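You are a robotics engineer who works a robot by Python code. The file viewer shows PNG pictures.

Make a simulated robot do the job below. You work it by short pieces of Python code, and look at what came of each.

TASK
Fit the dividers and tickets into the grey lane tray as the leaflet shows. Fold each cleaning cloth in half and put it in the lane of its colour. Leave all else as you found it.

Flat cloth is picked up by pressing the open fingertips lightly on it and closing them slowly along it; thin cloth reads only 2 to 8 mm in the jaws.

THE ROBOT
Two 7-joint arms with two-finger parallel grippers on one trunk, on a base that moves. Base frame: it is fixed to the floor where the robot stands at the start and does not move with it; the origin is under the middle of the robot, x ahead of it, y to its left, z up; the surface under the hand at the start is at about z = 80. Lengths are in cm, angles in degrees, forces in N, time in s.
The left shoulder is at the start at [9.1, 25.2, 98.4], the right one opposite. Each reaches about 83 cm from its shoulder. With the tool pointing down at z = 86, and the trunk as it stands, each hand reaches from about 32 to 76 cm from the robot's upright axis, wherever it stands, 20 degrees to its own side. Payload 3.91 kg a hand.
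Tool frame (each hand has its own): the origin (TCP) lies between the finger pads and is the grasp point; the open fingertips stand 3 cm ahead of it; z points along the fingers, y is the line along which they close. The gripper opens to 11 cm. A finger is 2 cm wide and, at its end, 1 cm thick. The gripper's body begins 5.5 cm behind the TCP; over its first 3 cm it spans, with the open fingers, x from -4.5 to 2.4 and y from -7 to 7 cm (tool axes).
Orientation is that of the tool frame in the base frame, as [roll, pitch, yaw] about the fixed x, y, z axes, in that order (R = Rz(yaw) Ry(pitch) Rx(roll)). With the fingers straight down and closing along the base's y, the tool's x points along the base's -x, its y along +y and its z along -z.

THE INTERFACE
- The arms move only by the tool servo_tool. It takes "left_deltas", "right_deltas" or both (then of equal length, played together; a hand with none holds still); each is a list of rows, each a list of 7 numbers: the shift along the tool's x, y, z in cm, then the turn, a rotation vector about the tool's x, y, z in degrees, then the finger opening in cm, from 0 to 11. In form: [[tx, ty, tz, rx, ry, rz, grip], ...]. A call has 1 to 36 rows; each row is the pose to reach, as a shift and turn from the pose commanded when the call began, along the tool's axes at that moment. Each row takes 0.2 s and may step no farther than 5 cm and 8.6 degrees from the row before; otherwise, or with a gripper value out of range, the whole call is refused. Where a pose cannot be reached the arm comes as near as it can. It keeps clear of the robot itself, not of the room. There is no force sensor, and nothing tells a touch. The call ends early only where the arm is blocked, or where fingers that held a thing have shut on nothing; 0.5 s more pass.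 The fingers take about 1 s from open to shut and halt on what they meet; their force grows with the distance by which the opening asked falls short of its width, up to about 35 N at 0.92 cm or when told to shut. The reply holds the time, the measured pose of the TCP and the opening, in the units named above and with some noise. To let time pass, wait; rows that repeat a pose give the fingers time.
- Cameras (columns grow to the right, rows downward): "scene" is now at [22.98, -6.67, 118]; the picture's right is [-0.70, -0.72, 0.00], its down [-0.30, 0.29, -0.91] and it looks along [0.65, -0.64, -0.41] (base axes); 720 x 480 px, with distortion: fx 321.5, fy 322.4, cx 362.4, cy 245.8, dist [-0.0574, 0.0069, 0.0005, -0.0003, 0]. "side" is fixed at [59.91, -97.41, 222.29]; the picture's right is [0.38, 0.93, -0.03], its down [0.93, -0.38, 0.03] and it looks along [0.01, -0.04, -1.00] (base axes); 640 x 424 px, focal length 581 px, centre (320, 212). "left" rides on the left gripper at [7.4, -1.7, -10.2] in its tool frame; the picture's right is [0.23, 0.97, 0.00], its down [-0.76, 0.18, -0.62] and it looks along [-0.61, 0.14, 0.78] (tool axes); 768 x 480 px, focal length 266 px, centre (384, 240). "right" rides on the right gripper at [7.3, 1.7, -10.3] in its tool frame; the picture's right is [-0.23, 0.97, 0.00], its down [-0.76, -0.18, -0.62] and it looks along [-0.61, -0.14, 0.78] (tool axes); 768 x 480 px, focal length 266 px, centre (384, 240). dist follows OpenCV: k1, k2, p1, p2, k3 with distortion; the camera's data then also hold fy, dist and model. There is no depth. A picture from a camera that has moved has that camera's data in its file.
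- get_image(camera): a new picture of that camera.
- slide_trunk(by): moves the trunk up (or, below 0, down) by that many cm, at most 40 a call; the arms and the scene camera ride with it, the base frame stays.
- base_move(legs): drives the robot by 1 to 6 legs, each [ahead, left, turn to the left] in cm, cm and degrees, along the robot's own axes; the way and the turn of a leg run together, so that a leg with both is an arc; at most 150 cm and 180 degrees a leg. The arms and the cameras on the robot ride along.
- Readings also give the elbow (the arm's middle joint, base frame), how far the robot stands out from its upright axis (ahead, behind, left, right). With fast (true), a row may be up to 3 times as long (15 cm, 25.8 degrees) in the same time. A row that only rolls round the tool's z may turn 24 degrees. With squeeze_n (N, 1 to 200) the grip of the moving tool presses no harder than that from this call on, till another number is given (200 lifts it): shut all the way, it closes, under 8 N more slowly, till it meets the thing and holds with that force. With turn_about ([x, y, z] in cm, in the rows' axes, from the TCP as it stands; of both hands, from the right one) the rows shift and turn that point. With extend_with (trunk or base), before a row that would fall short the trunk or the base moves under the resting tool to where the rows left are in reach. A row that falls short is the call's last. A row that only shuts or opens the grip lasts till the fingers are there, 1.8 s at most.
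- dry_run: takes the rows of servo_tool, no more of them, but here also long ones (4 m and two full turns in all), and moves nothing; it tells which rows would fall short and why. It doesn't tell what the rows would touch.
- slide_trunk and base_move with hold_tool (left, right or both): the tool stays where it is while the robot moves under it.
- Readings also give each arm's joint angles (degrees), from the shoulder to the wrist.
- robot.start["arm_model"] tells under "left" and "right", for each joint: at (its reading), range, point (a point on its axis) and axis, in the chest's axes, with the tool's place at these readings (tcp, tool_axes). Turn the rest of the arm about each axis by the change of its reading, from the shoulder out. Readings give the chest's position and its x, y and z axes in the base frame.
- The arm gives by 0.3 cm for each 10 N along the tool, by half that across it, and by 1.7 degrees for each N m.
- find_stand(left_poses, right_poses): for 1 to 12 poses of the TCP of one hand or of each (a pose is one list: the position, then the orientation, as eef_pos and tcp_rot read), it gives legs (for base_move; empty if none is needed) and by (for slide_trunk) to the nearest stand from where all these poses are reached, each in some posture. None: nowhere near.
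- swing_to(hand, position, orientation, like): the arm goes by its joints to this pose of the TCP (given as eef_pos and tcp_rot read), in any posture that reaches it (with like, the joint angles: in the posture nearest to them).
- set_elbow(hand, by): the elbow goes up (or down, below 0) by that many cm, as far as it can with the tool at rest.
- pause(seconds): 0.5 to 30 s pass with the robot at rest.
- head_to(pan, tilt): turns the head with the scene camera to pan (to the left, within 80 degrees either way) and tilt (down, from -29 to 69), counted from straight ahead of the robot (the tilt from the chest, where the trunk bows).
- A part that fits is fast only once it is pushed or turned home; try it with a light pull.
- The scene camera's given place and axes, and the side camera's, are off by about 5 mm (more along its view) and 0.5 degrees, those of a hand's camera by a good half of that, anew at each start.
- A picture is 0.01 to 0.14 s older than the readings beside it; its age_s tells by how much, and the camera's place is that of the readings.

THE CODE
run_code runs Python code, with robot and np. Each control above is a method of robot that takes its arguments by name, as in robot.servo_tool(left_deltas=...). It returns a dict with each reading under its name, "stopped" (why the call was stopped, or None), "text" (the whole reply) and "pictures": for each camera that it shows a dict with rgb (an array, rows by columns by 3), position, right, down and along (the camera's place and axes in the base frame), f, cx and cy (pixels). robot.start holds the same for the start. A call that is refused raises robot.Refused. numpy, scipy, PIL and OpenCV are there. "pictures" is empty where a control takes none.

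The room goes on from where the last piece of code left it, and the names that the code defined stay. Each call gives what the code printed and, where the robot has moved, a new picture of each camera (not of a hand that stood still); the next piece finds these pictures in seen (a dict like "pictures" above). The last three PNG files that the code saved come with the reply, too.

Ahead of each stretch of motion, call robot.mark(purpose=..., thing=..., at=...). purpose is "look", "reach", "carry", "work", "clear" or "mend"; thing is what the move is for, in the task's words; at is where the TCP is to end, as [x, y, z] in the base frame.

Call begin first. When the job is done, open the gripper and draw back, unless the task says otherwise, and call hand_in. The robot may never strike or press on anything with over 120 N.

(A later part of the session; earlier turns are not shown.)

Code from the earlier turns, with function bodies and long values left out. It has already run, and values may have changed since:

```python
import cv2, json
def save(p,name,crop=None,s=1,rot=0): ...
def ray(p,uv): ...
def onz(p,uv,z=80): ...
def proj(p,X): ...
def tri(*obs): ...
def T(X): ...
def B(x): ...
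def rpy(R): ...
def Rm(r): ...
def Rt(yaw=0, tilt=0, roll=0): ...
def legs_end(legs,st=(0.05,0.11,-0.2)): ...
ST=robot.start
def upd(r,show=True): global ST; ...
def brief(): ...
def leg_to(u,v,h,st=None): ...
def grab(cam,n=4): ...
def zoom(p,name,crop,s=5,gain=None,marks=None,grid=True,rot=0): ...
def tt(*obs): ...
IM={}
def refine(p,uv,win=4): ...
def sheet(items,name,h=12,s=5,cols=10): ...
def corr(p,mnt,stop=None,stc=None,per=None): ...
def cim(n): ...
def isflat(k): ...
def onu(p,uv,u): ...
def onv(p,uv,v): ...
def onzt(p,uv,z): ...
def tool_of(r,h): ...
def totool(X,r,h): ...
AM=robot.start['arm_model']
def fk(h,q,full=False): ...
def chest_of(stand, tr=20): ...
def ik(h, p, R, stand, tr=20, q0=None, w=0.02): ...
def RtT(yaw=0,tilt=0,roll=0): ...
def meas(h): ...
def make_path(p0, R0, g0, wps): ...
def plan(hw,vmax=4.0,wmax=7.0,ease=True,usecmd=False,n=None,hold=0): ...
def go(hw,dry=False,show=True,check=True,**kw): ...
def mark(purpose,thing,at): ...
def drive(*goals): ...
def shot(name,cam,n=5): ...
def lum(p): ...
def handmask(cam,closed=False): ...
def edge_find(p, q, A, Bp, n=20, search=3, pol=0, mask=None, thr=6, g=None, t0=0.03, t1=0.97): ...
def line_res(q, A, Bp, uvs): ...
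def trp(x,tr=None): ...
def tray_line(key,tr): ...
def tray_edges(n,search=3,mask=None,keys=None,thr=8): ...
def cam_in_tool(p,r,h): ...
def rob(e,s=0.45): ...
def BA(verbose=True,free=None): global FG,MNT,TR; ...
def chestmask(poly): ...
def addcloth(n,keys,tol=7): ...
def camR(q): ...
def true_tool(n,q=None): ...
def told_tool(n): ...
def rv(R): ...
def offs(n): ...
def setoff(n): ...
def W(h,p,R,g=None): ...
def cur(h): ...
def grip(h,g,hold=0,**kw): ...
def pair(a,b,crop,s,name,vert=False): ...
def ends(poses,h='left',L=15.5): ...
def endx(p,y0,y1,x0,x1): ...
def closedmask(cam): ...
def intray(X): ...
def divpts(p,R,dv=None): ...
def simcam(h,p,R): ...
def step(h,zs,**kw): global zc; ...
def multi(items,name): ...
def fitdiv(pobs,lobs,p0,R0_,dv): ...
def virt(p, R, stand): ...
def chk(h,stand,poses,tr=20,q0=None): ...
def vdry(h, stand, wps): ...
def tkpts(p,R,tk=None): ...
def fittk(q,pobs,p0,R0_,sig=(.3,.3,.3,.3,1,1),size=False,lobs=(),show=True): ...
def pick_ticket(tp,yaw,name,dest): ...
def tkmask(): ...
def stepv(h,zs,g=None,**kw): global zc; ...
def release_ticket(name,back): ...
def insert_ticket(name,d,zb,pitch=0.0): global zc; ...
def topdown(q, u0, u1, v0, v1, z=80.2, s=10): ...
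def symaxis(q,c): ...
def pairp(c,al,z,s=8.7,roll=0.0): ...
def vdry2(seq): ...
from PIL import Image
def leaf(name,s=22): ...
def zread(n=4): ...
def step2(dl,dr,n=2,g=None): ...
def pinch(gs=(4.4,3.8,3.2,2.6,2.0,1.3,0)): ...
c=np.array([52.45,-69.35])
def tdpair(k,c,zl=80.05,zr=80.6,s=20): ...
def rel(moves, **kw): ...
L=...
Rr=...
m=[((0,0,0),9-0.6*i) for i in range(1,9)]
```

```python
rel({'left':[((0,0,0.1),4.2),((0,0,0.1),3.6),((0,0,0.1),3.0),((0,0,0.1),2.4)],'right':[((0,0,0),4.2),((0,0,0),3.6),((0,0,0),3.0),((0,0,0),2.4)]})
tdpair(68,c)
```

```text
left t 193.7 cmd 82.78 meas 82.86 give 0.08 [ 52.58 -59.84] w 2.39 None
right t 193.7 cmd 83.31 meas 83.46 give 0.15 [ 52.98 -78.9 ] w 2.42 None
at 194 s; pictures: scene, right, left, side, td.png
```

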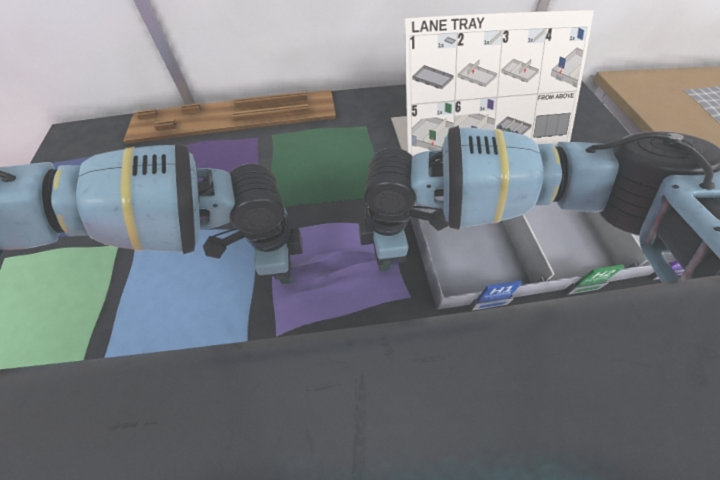

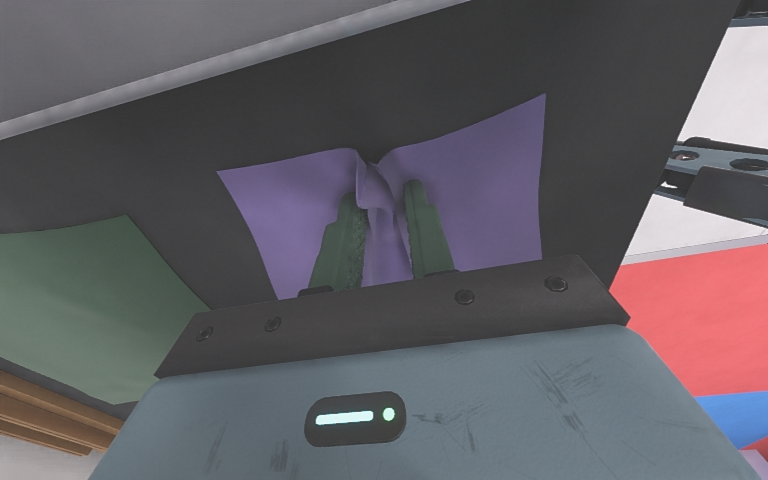

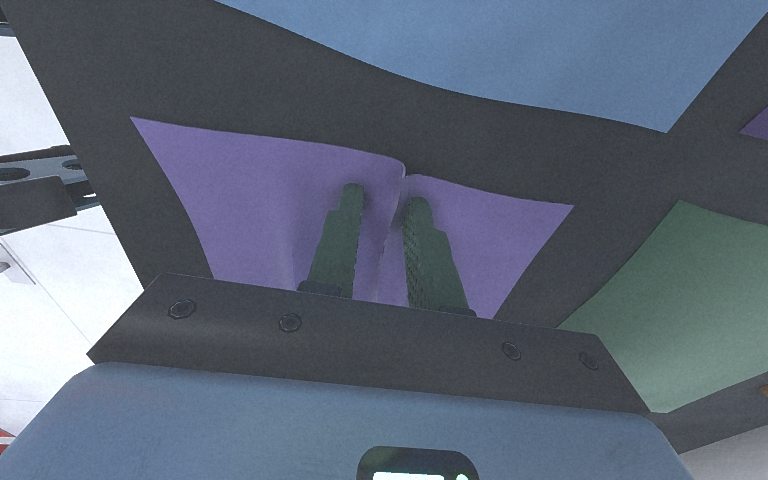

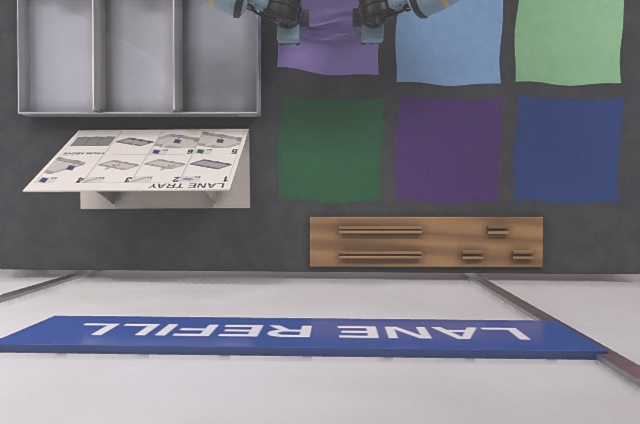

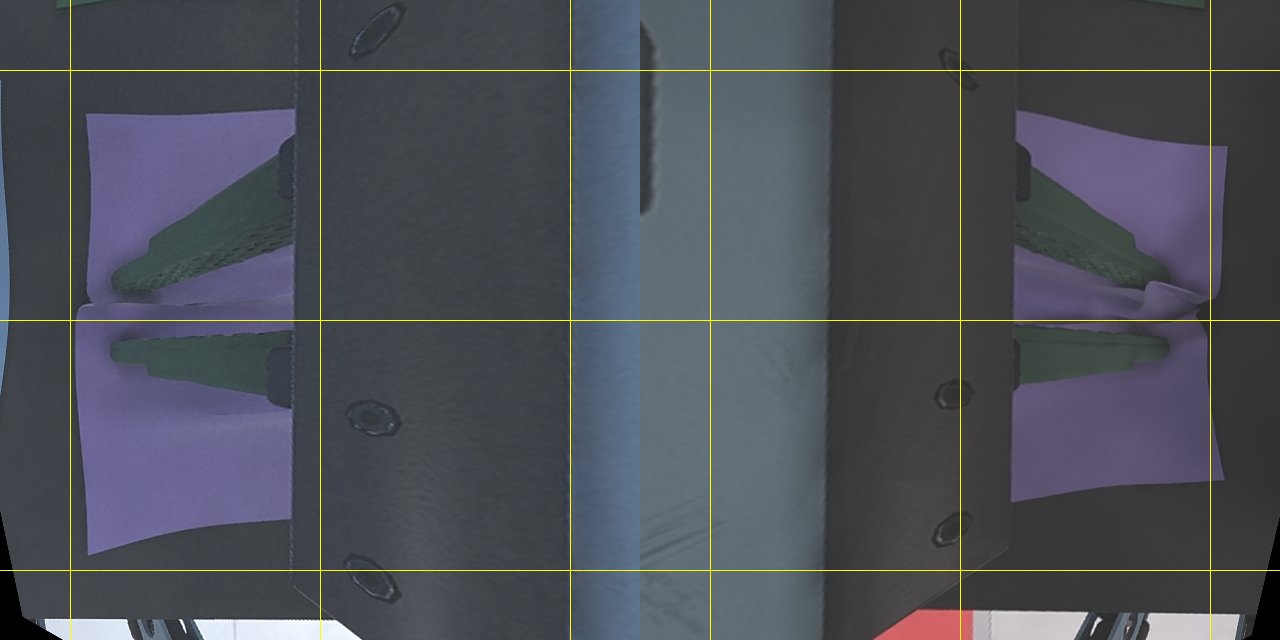

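```python
rel({'left':[((-0.3,0,-0.02),1.8),((-0.6,0,-0.03),1.25),((-0.9,0,-0.03),0),((-0.9,0,-0.03),0)],'right':[((0,0,0),1.8),((0,0,0),1.25),((0,0,0),0),((0,0,0),0)]})
tdpair(69,c)
zoom(IM['L69'][0],'/tmp/a.png',(290,130,480,300),5,'auto');zoom(IM['R69'][0],'/tmp/b.png',(290,130,480,300),5,'auto')
```

```text
left t 194.6 cmd 82.75 meas 82.86 give 0.11 [ 51.84 -59.88] w 0.55 None
right t 194.6 cmd 83.31 meas 83.46 give 0.15 [ 53.   -78.91] w 0.38 None
at 195 s; pictures: scene, right, left, side, td.png, a.png, b.png
```

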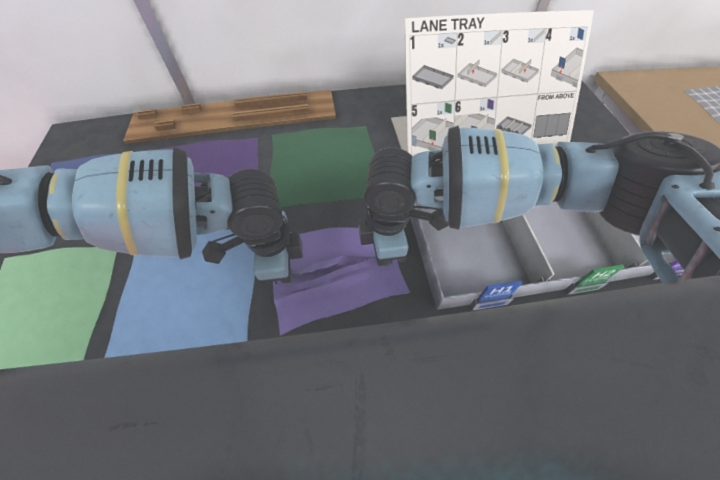

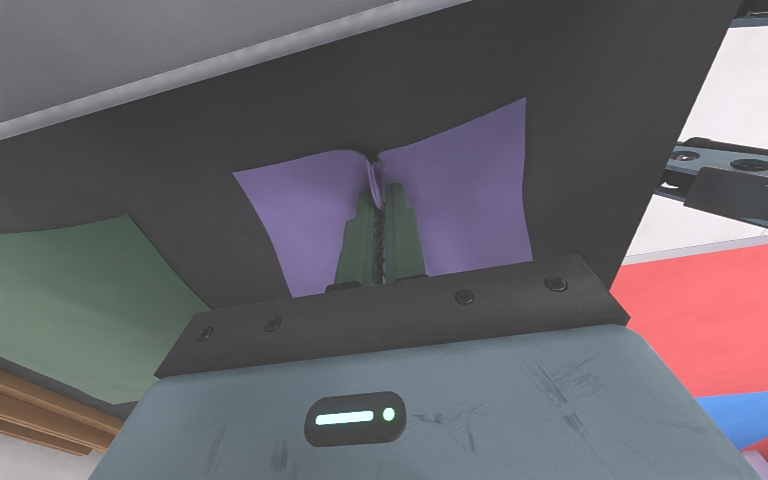

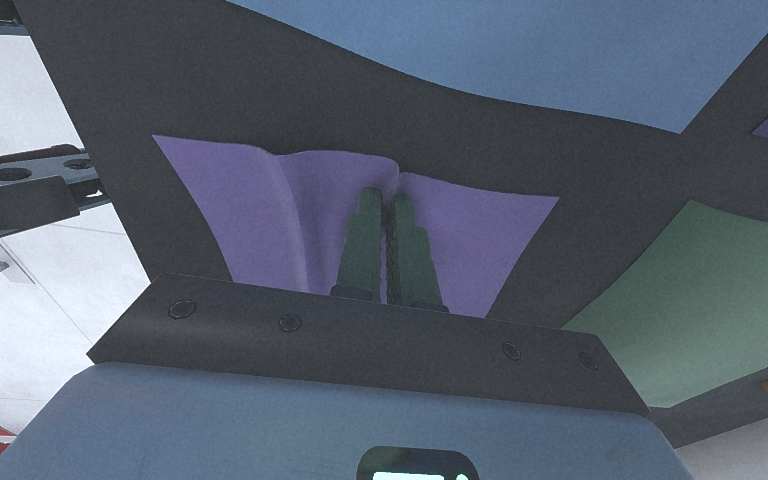

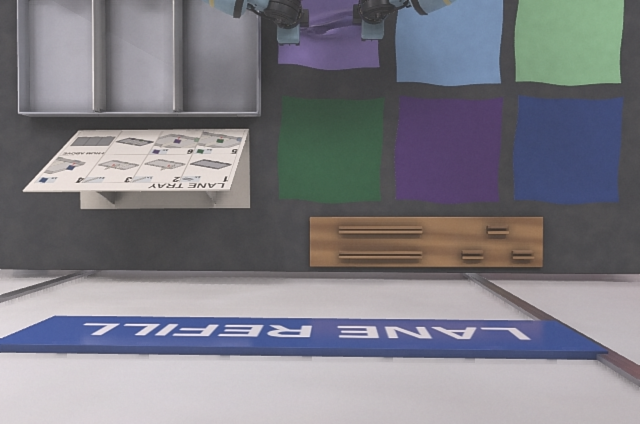

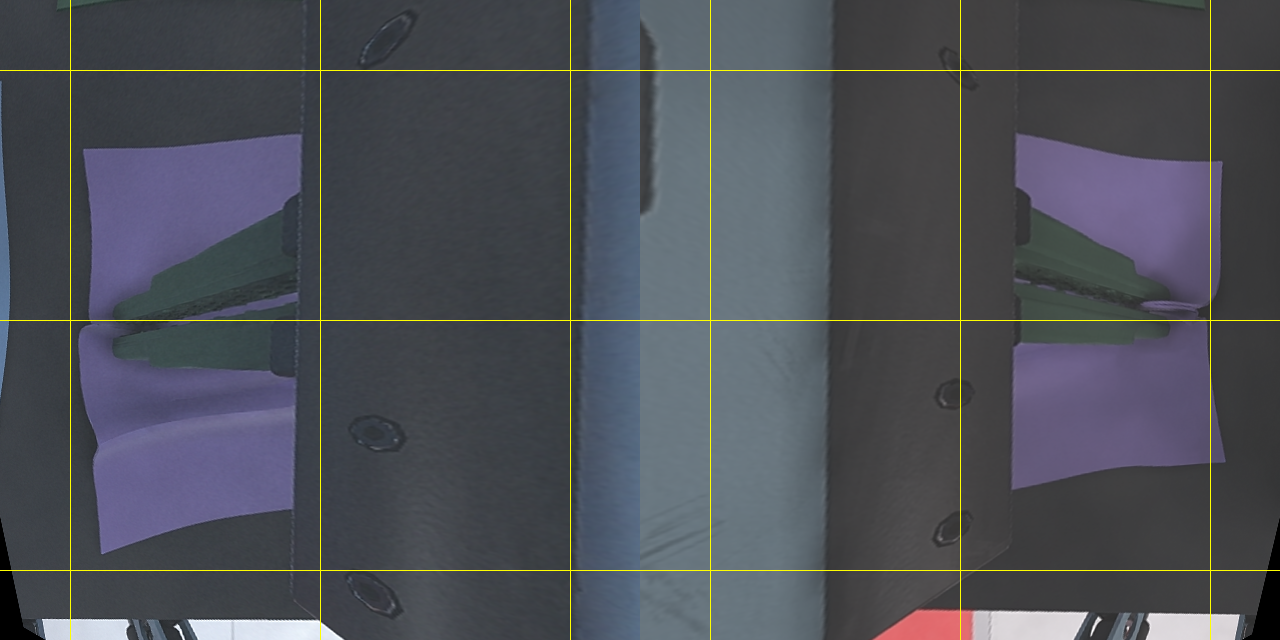

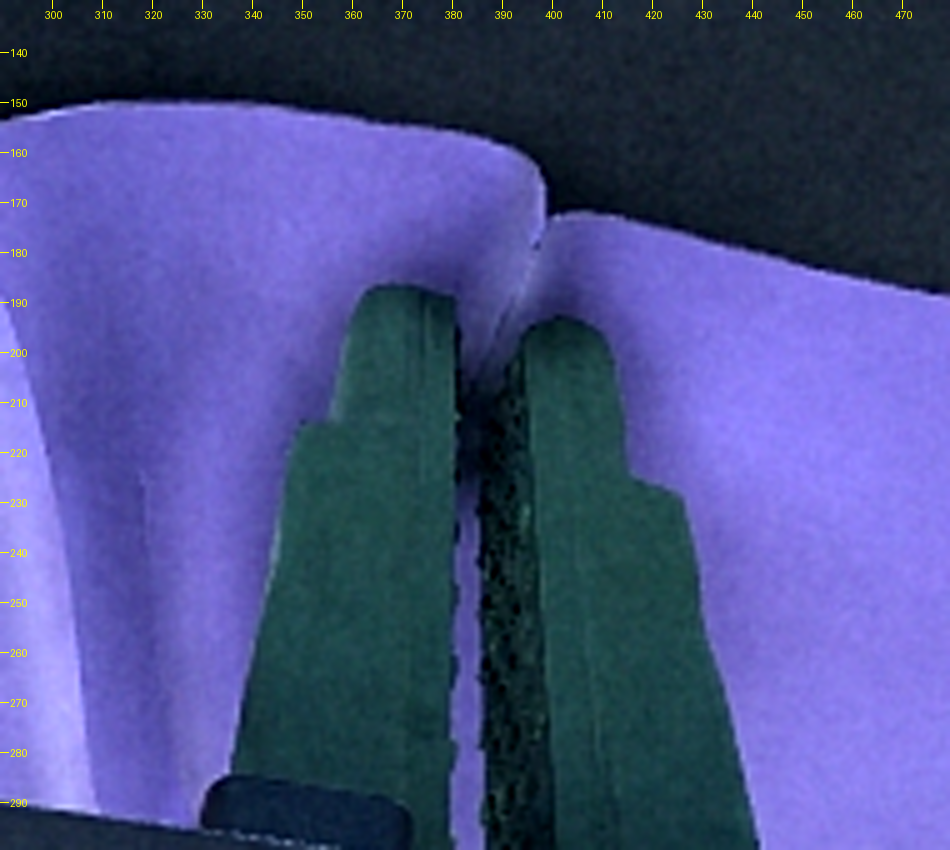

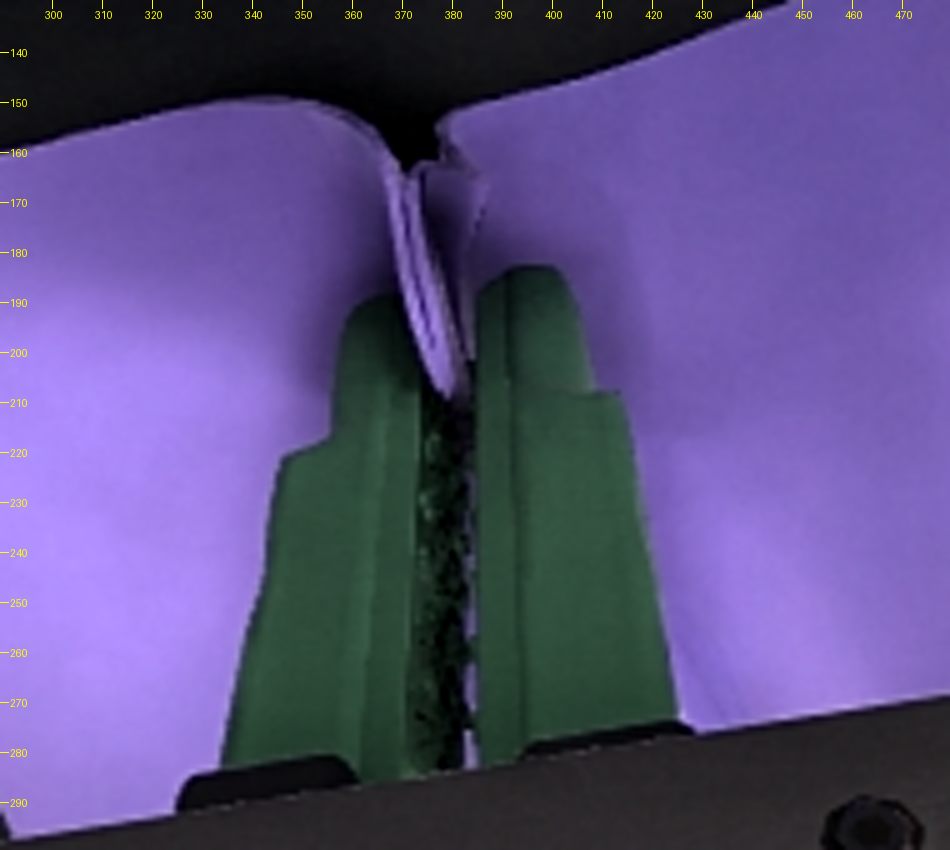

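```python
DZ={'left':-0.2,'right':0.38}   # told z minus true z
def pp(c,al,z,s=9.4,roll=0.0,g=0.0):
    P=pairp(c,al,z,s,roll);return {h:(P[h][0]+[0,0,DZ[h]],P[h][1],g) for h in P}
def go2(seq,**kw): return go({h:[x[h] for x in seq] for h in ('left','right')},**kw)
mark('carry','light purple cleaning cloth',[52.4,-69.4,104])
c=np.array([52.4,-69.4])
go2([pp(c,92,88,9.5),pp(c,90,104,9.4)],vmax=2.2)
for n,cam in (('L70','left'),('R70','right'),('C70','scene')): shot(n,cam,4)
zoom(IM['C70'][0],'/tmp/c.png',(200,130,480,350),4,'auto')
```

```text
t 197.4 stopped None base uvh [  7.83 -68.97  -0.6 ] chest [ 11.   -69.13 119.48] out [50.0, 28.0, 45.0, 45.0] trunk [-44.5, 6.9]
  left [ 52.37 -60.   103.66] z [-0.01  0.01 -1.  ] y [ 1.    0.01 -0.01] w 0.23 q [124.3, 29.1, -98.8, 107.8, 100.3, -84.7, -11.6] elb [ 43.24 -30.74 125.19]
  right [ 52.31 -78.91 104.16] z [ 0.  0. -1.] y [-1.  0.  0.] w 0.38 q [113.6, 28.9, -85.1, 107.2, 93.8, -94.9, -11.9] elb [  42.98 -108.2   120.21]
   left 12 rows; err [-0.03 -0.   -0.14] [0.3 0.3 0.4]
   right 12 rows; err [-0.09 -0.11 -0.22] [ 0.2 -0.  -0.2]
at 199 s; pictures: scene, right, left, side, c.png
```

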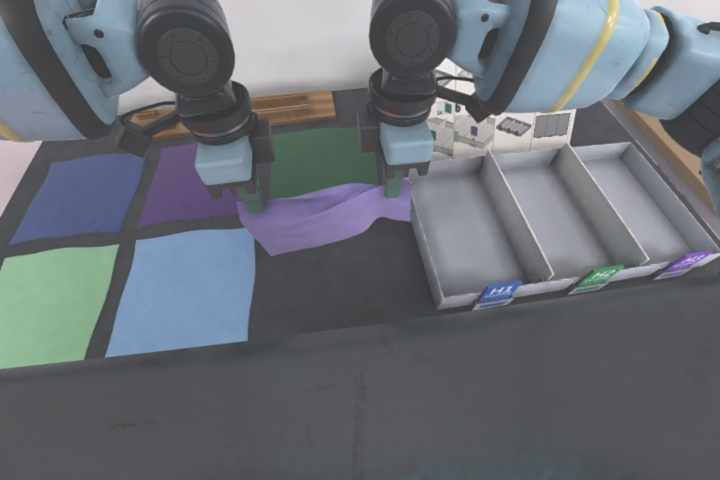

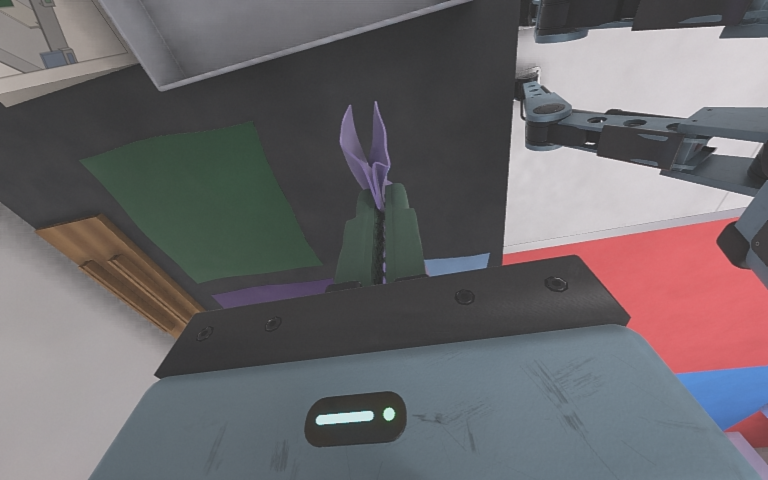

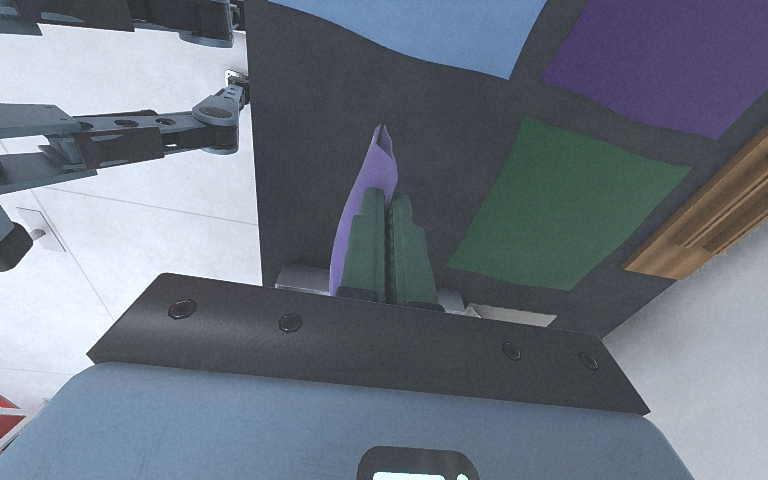

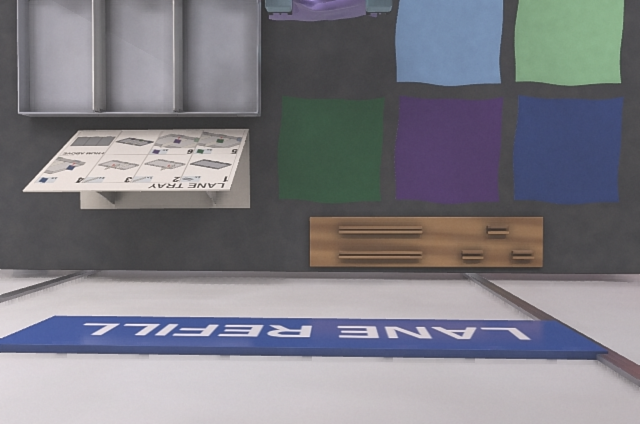

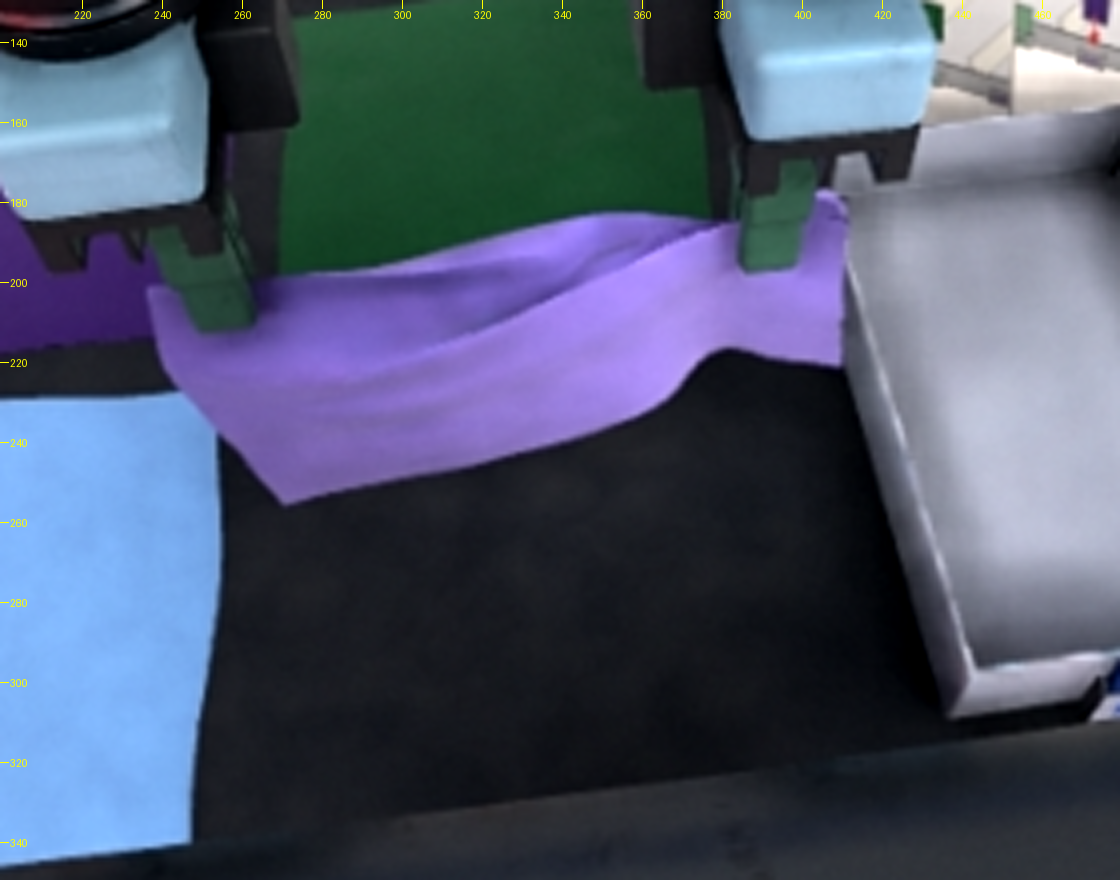

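```python
zoom(IM['L70'][0],'/tmp/a.png',(310,100,450,240),6,'auto');zoom(IM['R70'][0],'/tmp/b.png',(310,85,450,225),6,'auto')
print(AM['left']['range'])
for st in [(25,-104,-45),(25,-108,-45),(26,-104,-40),(23,-104,-50)]:
    print(st)
    for h in ('left','right'):
        ps={k:pp(cc,0,z,9.4,ro)[h][:2] for k,(cc,z,ro) in {'top':((57.3,-128),104,0),'touch':((57.3,-127.5),93,0),'end':((57.3,-138),84.3,20),'up':((57.3,-138),98,10)}.items()}
        chk(h,st,ps)
print(pp((57.3,-138),0,84.3,9.4,20)['left'][1][:,2])
```

```text
[[-66.0, 170.0], [-23.0, 147.0], [-147.0, 147.0], [2.0, 144.0], [-164.0, 164.0], [-115.0, 115.0], [-172.0, 172.0]]
(25, -104, -45)
    top [123.  33. -97. 105.  99. -87. -63.] 0.0 0.0 elb [ 78. -99. 124.] wrist(robot) [ 46.  13. 123.] elb(robot) [ 34.  41. 124.]
    touch [ 115.   32. -106.  106.   89.  -76.  -62.] 0.0 0.0 elb [  78. -100.  120.] wrist(robot) [ 46.  13. 112.] elb(robot) [ 35.  40. 120.]
    end [ 102.   -1. -108.   49.   96.  -90.  -84.] 0.0 0.0 elb [  67. -115.  112.] wrist(robot) [ 58.   1. 102.] elb(robot) [ 38.  22. 112.]
    up [ 116.   10. -100.   71.  100.  -92.  -75.] 0.0 0.0 elb [  72. -111.  120.] wrist(robot) [ 56.   3. 117.] elb(robot) [ 38.  28. 120.]
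    top [118.  16. -86. 119.  98. -92.  59.] 0.0 0.0 elb [  29. -153.  122.] wrist(robot) [ 33.  -1. 123.] elb(robot) [ 38. -31. 122.]
    touch [100.  15. -90. 119.  78. -92.  59.] 0.0 0.0 elb [  29. -152.  112.] wrist(robot) [ 33.  -0. 112.] elb(robot) [ 37. -31. 112.]
    end [ 90.  32. -91. 102.  88. -74.  23.] 0.0 0.0 elb [  20. -156.  108.] wrist(robot) [ 45. -12. 103.] elb(robot) [ 33. -40. 108.]
    up [107.  32. -87. 113.  94. -86.  36.] 0.0 0.0 elb [  21. -157.  116.] wrist(robot) [ 43. -10. 117.] elb(robot) [ 35. -40. 116.]
(25, -108, -45)
    top [124.  39. -97. 114.  99. -87. -61.] 0.0 0.0 elb [  79. -100.  124.] wrist(robot) [ 44.  15. 123.] elb(robot) [ 32.  44. 124.]
    touch [ 116.   38. -107.  114.   87.  -75.  -60.] 0.0 0.0 elb [  79. -100.  120.] wrist(robot) [ 43.  16. 112.] elb(robot) [ 33.  44. 120.]
    end [ 104.    7. -109.   65.   96.  -88.  -77.] 0.0 0.0 elb [  71. -116.  113.] wrist(robot) [ 55.   4. 102.] elb(robot) [ 38.  27. 113.]
    up [ 117.   17. -101.   83.   99.  -91.  -70.] 0.0 0.0 elb [  74. -112.  121.] wrist(robot) [ 53.   6. 117.] elb(robot) [ 38.  32. 121.]
    top [118.  10. -87. 119.  98. -91.  65.] 0.0 0.0 elb [  32. -155.  123.] wrist(robot) [ 30.   2. 123.] elb(robot) [ 38. -28. 123.]
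    touch [ 99.   9. -91. 119.  78. -94.  65.] 0.0 0.0 elb [  32. -154.  111.] wrist(robot) [ 30.   2. 112.] elb(robot) [ 37. -28. 111.]
    end [ 89.  29. -91. 106.  85. -74.  30.] 0.0 0.0 elb [  21. -159.  107.] wrist(robot) [ 42. -10. 103.] elb(robot) [ 33. -39. 107.]
    up [106.  28. -87. 116.  94. -86.  43.] 0.0 0.0 elb [  23. -160.  116.] wrist(robot) [ 40.  -7. 117.] elb(robot) [ 36. -38. 116.]
(26, -104, -40)
    top [122.  25. -96. 101.  99. -87. -65.] 0.0 0.0 elb [ 77. -99. 124.] wrist(robot) [ 47.   8. 123.] elb(robot) [ 36.  37. 124.]
    touch [ 114.   25. -105.  102.   90.  -76.  -63.] 0.0 0.0 elb [ 77. -99. 119.] wrist(robot) [ 46.   8. 112.] elb(robot) [ 36.  36. 119.]
    end [ 97. -11. -98.  38.  86. -95. -90.] 0.0 0.0 elb [  64. -115.  110.] wrist(robot) [ 57.  -5. 102.] elb(robot) [ 36.  16. 110.]
    up [ 115.    2. -100.   65.  100.  -92.  -78.] 0.0 0.0 elb [  70. -111.  120.] wrist(robot) [ 55.  -2. 117.] elb(robot) [ 38.  23. 120.]
    top [118.  22. -87. 126.  98. -91.  64.] 0.0 0.0 elb [  32. -154.  122.] wrist(robot) [ 32.  -4. 123.] elb(robot) [ 37. -35. 122.]
    touch [ 99.  21. -90. 125.  78. -93.  64.] 0.0 0.0 elb [  32. -154.  111.] wrist(robot) [ 32.  -4. 112.] elb(robot) [ 36. -34. 111.]
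    end [ 89.  41. -91. 109.  87. -72.  26.] 0.0 0.0 elb [  20. -158.  108.] wrist(robot) [ 43. -17. 103.] elb(robot) [ 30. -45. 108.]
    up [107.  40. -87. 120.  94. -86.  40.] 0.0 0.0 elb [  22. -159.  116.] wrist(robot) [ 41. -14. 117.] elb(robot) [ 32. -44. 116.]
(23, -104, -50)
    top [124.  41. -98. 108.  99. -87. -64.] 0.0 0.0 elb [ 78. -99. 124.] wrist(robot) [ 46.  18. 123.] elb(robot) [ 31.  45. 124.]
    touch [ 116.   41. -107.  109.   88.  -75.  -62.] 0.0 0.0 elb [  78. -100.  120.] wrist(robot) [ 46.  18. 112.] elb(robot) [ 32.  45. 120.]
    end [ 103.    8. -108.   56.   96.  -89.  -82.] 0.0 0.0 elb [  68. -116.  113.] wrist(robot) [ 59.   7. 102.] elb(robot) [ 38.  27. 113.]
    up [ 116.   19. -101.   76.   99.  -91.  -74.] 0.0 0.0 elb [  72. -111.  121.] wrist(robot) [ 57.  10. 117.] elb(robot) [ 37.  33. 121.]
    top [117.   8. -86. 110.  97. -92.  53.] 0.0 0.0 elb [  27. -151.  122.] wrist(robot) [ 34.   4. 123.] elb(robot) [ 38. -27. 122.]
    touch [101.   8. -91. 110.  79. -91.  52.] 0.0 0.0 elb [  27. -150.  112.] wrist(robot) [ 34.   4. 112.] elb(robot) [ 38. -27. 112.]
    end [ 91.  22. -90.  93.  90. -76.  18.] 0.0 0.0 elb [  19. -153.  107.] wrist(robot) [ 47.  -7. 103.] elb(robot) [ 35. -35. 107.]
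    up [107.  22. -87. 103.  95. -87.  31.] 0.0 0.0 elb [  20. -155.  116.] wrist(robot) [ 45.  -5. 117.] elb(robot) [ 37. -35. 116.]
[-0.    0.34 -0.94]
at 199 s; pictures: a.png, b.png
```

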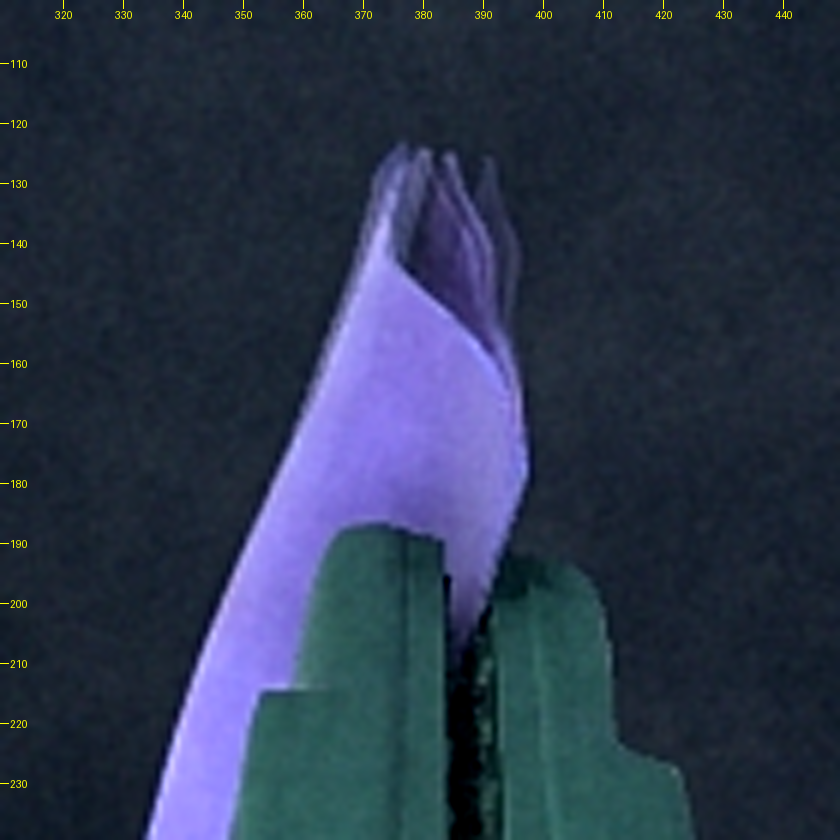

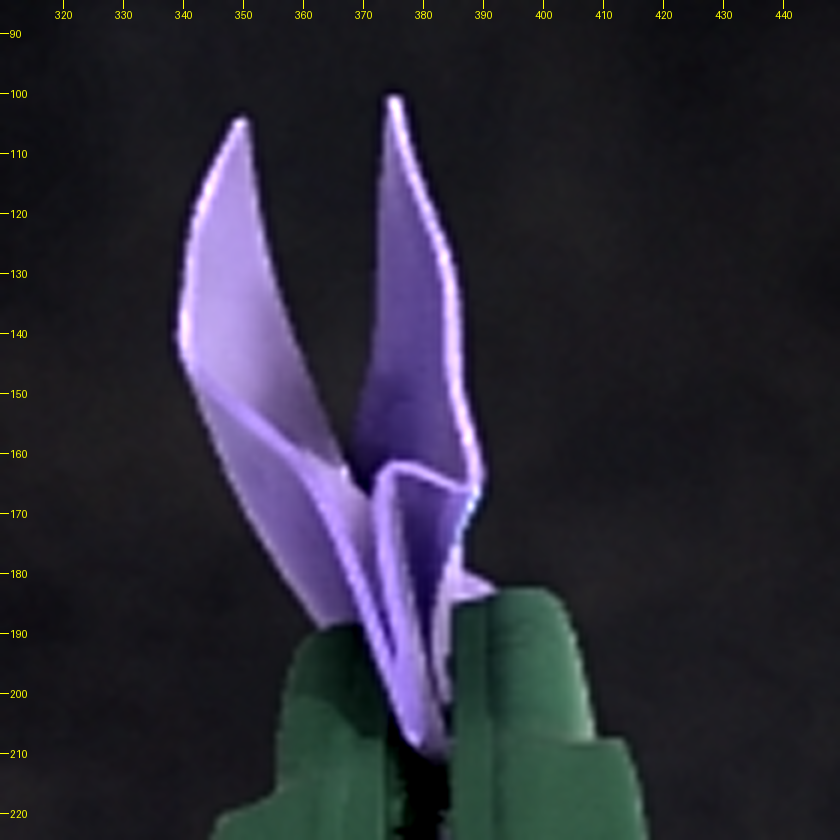

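```python
def here(): x,y,h=ST['robot x, y, heading'];return np.r_[T([x,y,0])[:2],h+22.6]
def r2t(pr,st=None):
    st=here() if st is None else st;a=np.radians(st[2]);return np.array(st[:2])+np.array([[np.cos(a),-np.sin(a)],[np.sin(a),np.cos(a)]])@np.array(pr,float)
def t2r(pt,st=None):
    st=here() if st is None else st;a=np.radians(st[2]);return np.array([[np.cos(a),np.sin(a)],[-np.sin(a),np.cos(a)]])@(np.array(pt[:2],float)-np.array(st[:2]))
def pairpath(c0,a0,z0,c1,a1,z1,k=4,s=9.4):
    return [pp(np.array(c0)*(1-f)+np.array(c1)*f,a0+(a1-a0)*f,z0+(z1-z0)*min(1,1.5*f),s) for f in np.arange(1,k+1)/k]
stand=(25,-108,-45);top=np.array([57.3,-127.2])
c1=r2t(t2r(top,stand));a1=45+here()[2]
seq=pairpath(c,90,104,c1,a1,105)
mark('carry','light purple cleaning cloth',[57.3,-138,84.3])
go2(seq,dry=True,wmax=5)
go2(seq,wmax=5)
```

```text
12 rows: every row is in reach
t 201.4 stopped None base uvh [  7.83 -68.97  -0.6 ] chest [ 11.03 -69.14 119.45] out [49.0, 28.0, 52.0, 33.0] trunk [-44.5, 6.9]
  left [ 51.09 -53.55 104.77] z [-0. -0. -1.] y [ 0.7  -0.71  0.  ] w 0.23 q [124.0, 41.0, -96.1, 115.2, 99.7, -87.8, -61.4] elb [ 39.93 -24.66 124.3 ]
  right [ 37.7  -66.64 105.35] z [ 0. -0. -1.] y [-0.7   0.71 -0.01] w 0.38 q [119.0, 7.8, -85.8, 118.7, 99.1, -91.3, 66.0] elb [ 45.63 -96.37 123.4 ]
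   left 12 rows; err [ 0.04 -0.04 -0.03] [-0.28  0.    0.  ]
   right 12 rows; err [ 0.08  0.03 -0.03] [-0.28 -0.14  0.1 ]
at 202 s; pictures: scene, right, left, side
```

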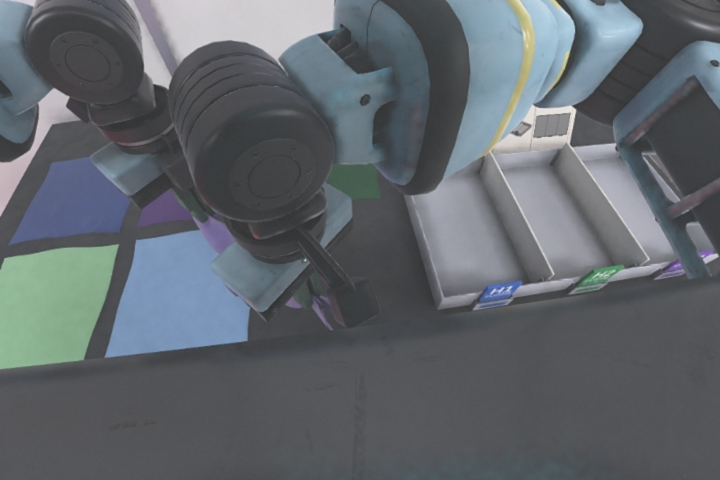

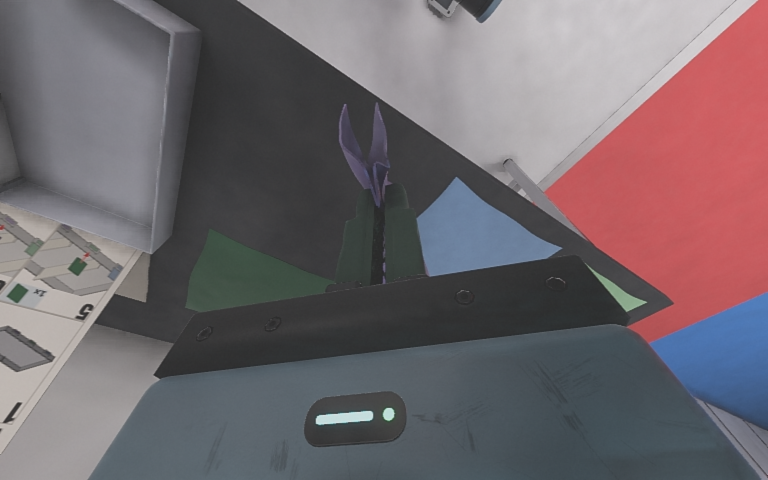

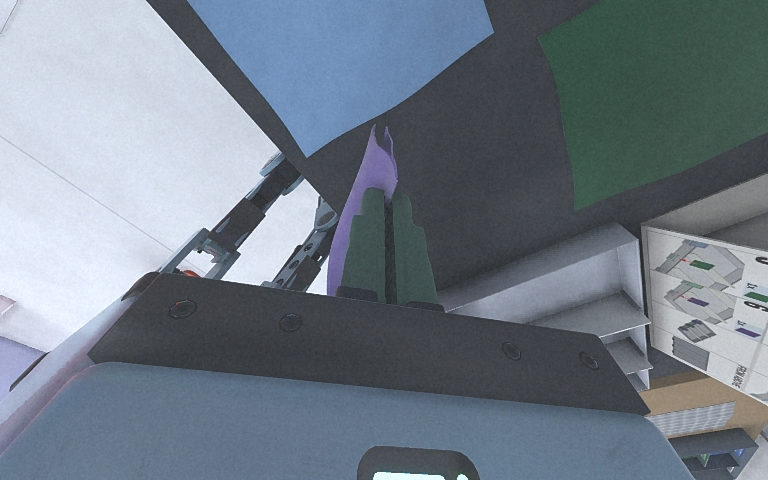

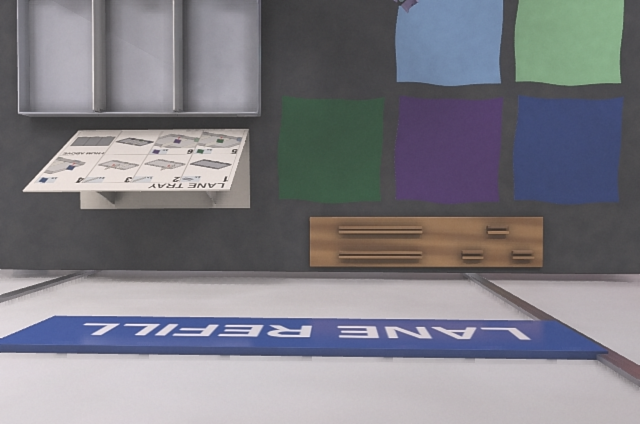

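```python
drive(stand)
def trayview(k,z=84.84,cams=('left','right','side'),box=(36,78,-148,-104),s=12):
    ims=[]
    for cam in cams:
        n=cam[0].upper()+str(k) if cam!='scene' else 'C'+str(k)
        shot(n,cam,4);q=cim(n);zz=z+DZ.get(cam,0)
        a,us,vs=topdown(q,*box,z=zz,s=s);a=np.ascontiguousarray(a.astype(np.uint8))
        for v in (-86.15,-105.5,-124.5,-143.9):
            x=int((box[3]-v)*s);cv2.line(a,(x,0),(x,a.shape[0]),(255,255,0),1)
        for u in (41.35,73.35):
            y=int((box[1]-u)*s);cv2.line(a,(0,y),(a.shape[1],y),(255,255,0),1)
        ims.append(a)
    Image.fromarray(np.hstack(ims)).save('/tmp/td.png')
trayview(71)
```

```text
t 205.5 stopped None base uvh [  25.04 -108.53  -45.3 ] chest [  26.94 -110.77  119.43] out [49.0, 28.0, 51.0, 33.0] trunk [-44.5, 6.9]
  left [  66.43 -127.76  104.74] z [-0.  0. -1.] y [-0. -1. -0.] w 0.23 q [124.0, 41.0, -96.2, 115.2, 99.7, -87.8, -61.4] elb [ 78.67 -99.26 124.4 ]
  right [  47.65 -127.68  105.3 ] z [-0. -0. -1.] y [ 0.  1. -0.] w 0.38 q [118.9, 7.9, -85.8, 118.8, 99.1, -91.2, 66.0] elb [  32.49 -154.27  123.3 ]
at 208 s; pictures: scene, right, left, side, td.png
```

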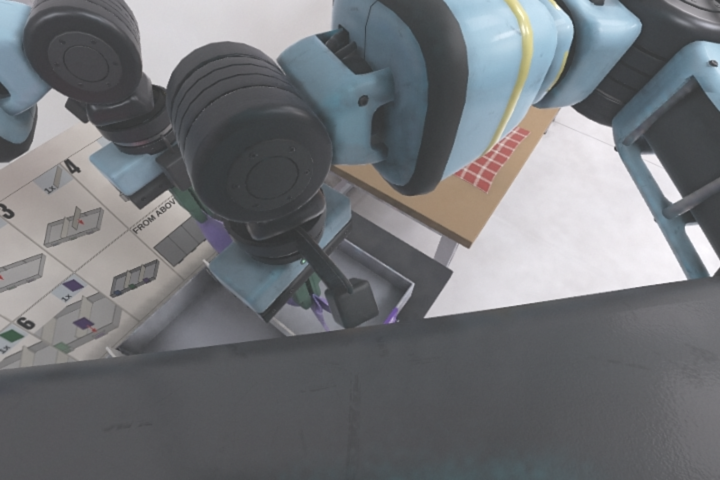

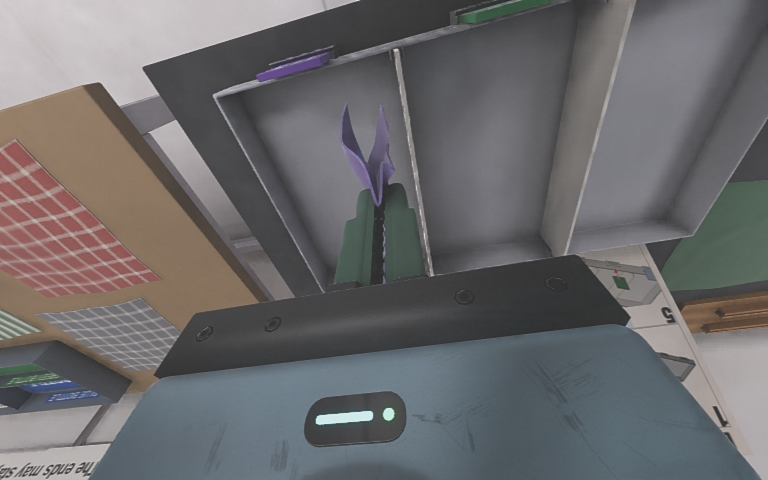

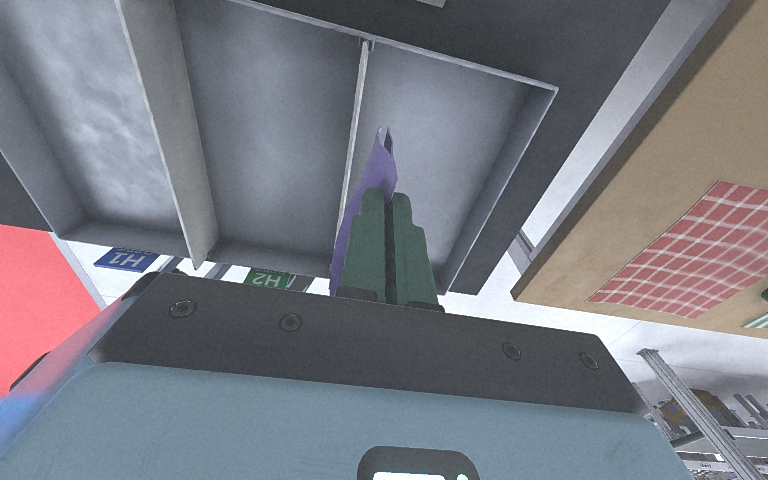

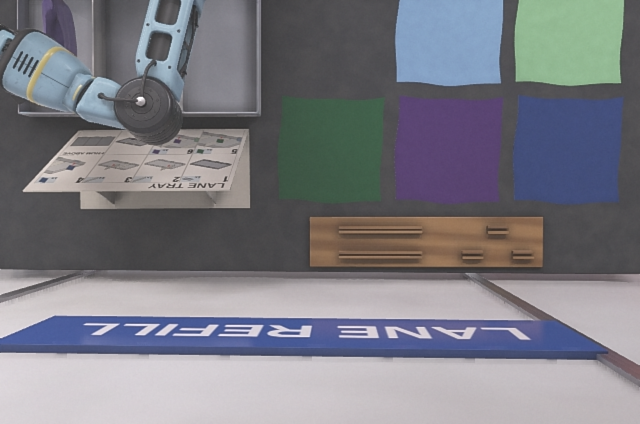

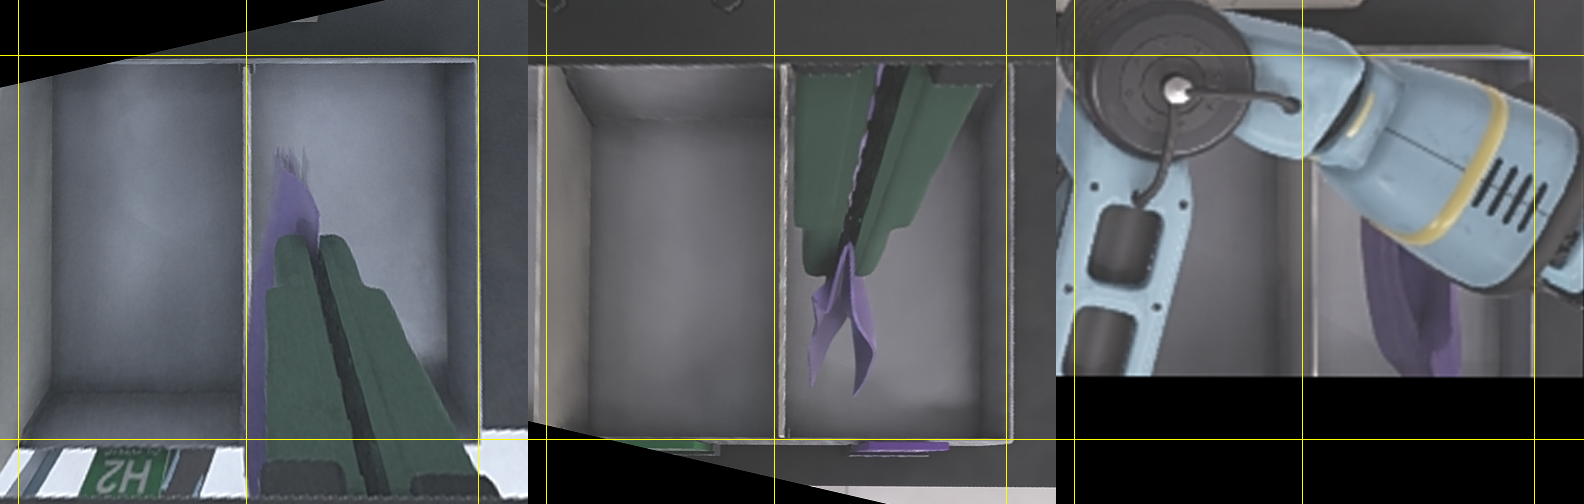

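```python
DV={'left':np.array([-0.3,-0.1,0]),'right':np.array([-0.3,-0.5,0])}   # told minus true at this stand
def tipp(u,v,z,roll,g=0.0,s=9.4):
    P=pp((u,v),0,z,s,roll,g);return {h:(P[h][0]-2.72*P[h][1][:,2]+DV[h],P[h][1],g) for h in P}
seq=[tipp(57.3,-128.3,97.5,0),tipp(57.3,-127.0,93.0,0),tipp(57.3,-130.8,88.6,8),tipp(57.3,-135.5,84.0,18),tipp(57.3,-139.0,81.8,25)]
go2(seq,dry=True,vmax=1.8,wmax=3.5)
```

```text
18 rows: every row is in reach
at 208 s; pictures: scene, side
```

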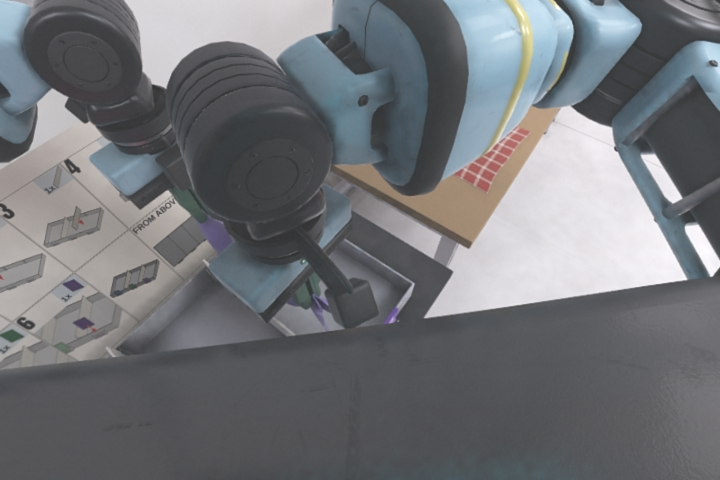

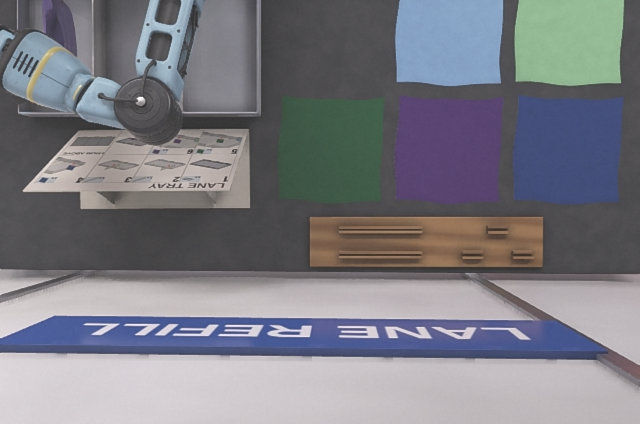

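```python
go2(seq,vmax=1.8,wmax=3.5)
trayview(72,z=80.6,box=(38,76,-148,-120),s=16)
```

```text
t 212.0 stopped None base uvh [  25.05 -108.47  -45.2 ] chest [  26.92 -110.53  119.48] out [64.0, 28.0, 32.0, 46.0] trunk [-44.5, 6.9]
  left [  66.39 -140.01   84.1 ] z [ 0.    0.42 -0.91] y [ 0.   -0.91 -0.42] w 0.23 q [100.9, 0.8, -107.5, 52.4, 95.7, -94.3, -82.2] elb [  67.36 -118.94  111.9 ]
  right [  47.71 -140.44   84.73] z [-0.    0.42 -0.91] y [-0.    0.91  0.42] w 0.38 q [93.1, 31.1, -96.1, 101.8, 94.9, -67.8, 21.2] elb [  20.05 -160.08  109.11]
   left 18 rows; err [-0.01  0.24  0.03] [-0.3 -0.1  0.2]
   right 18 rows; err [0.11 0.21 0.08] [-0.1 -0.   0.1]
at 212 s; pictures: scene, right, left, side, td.png
```

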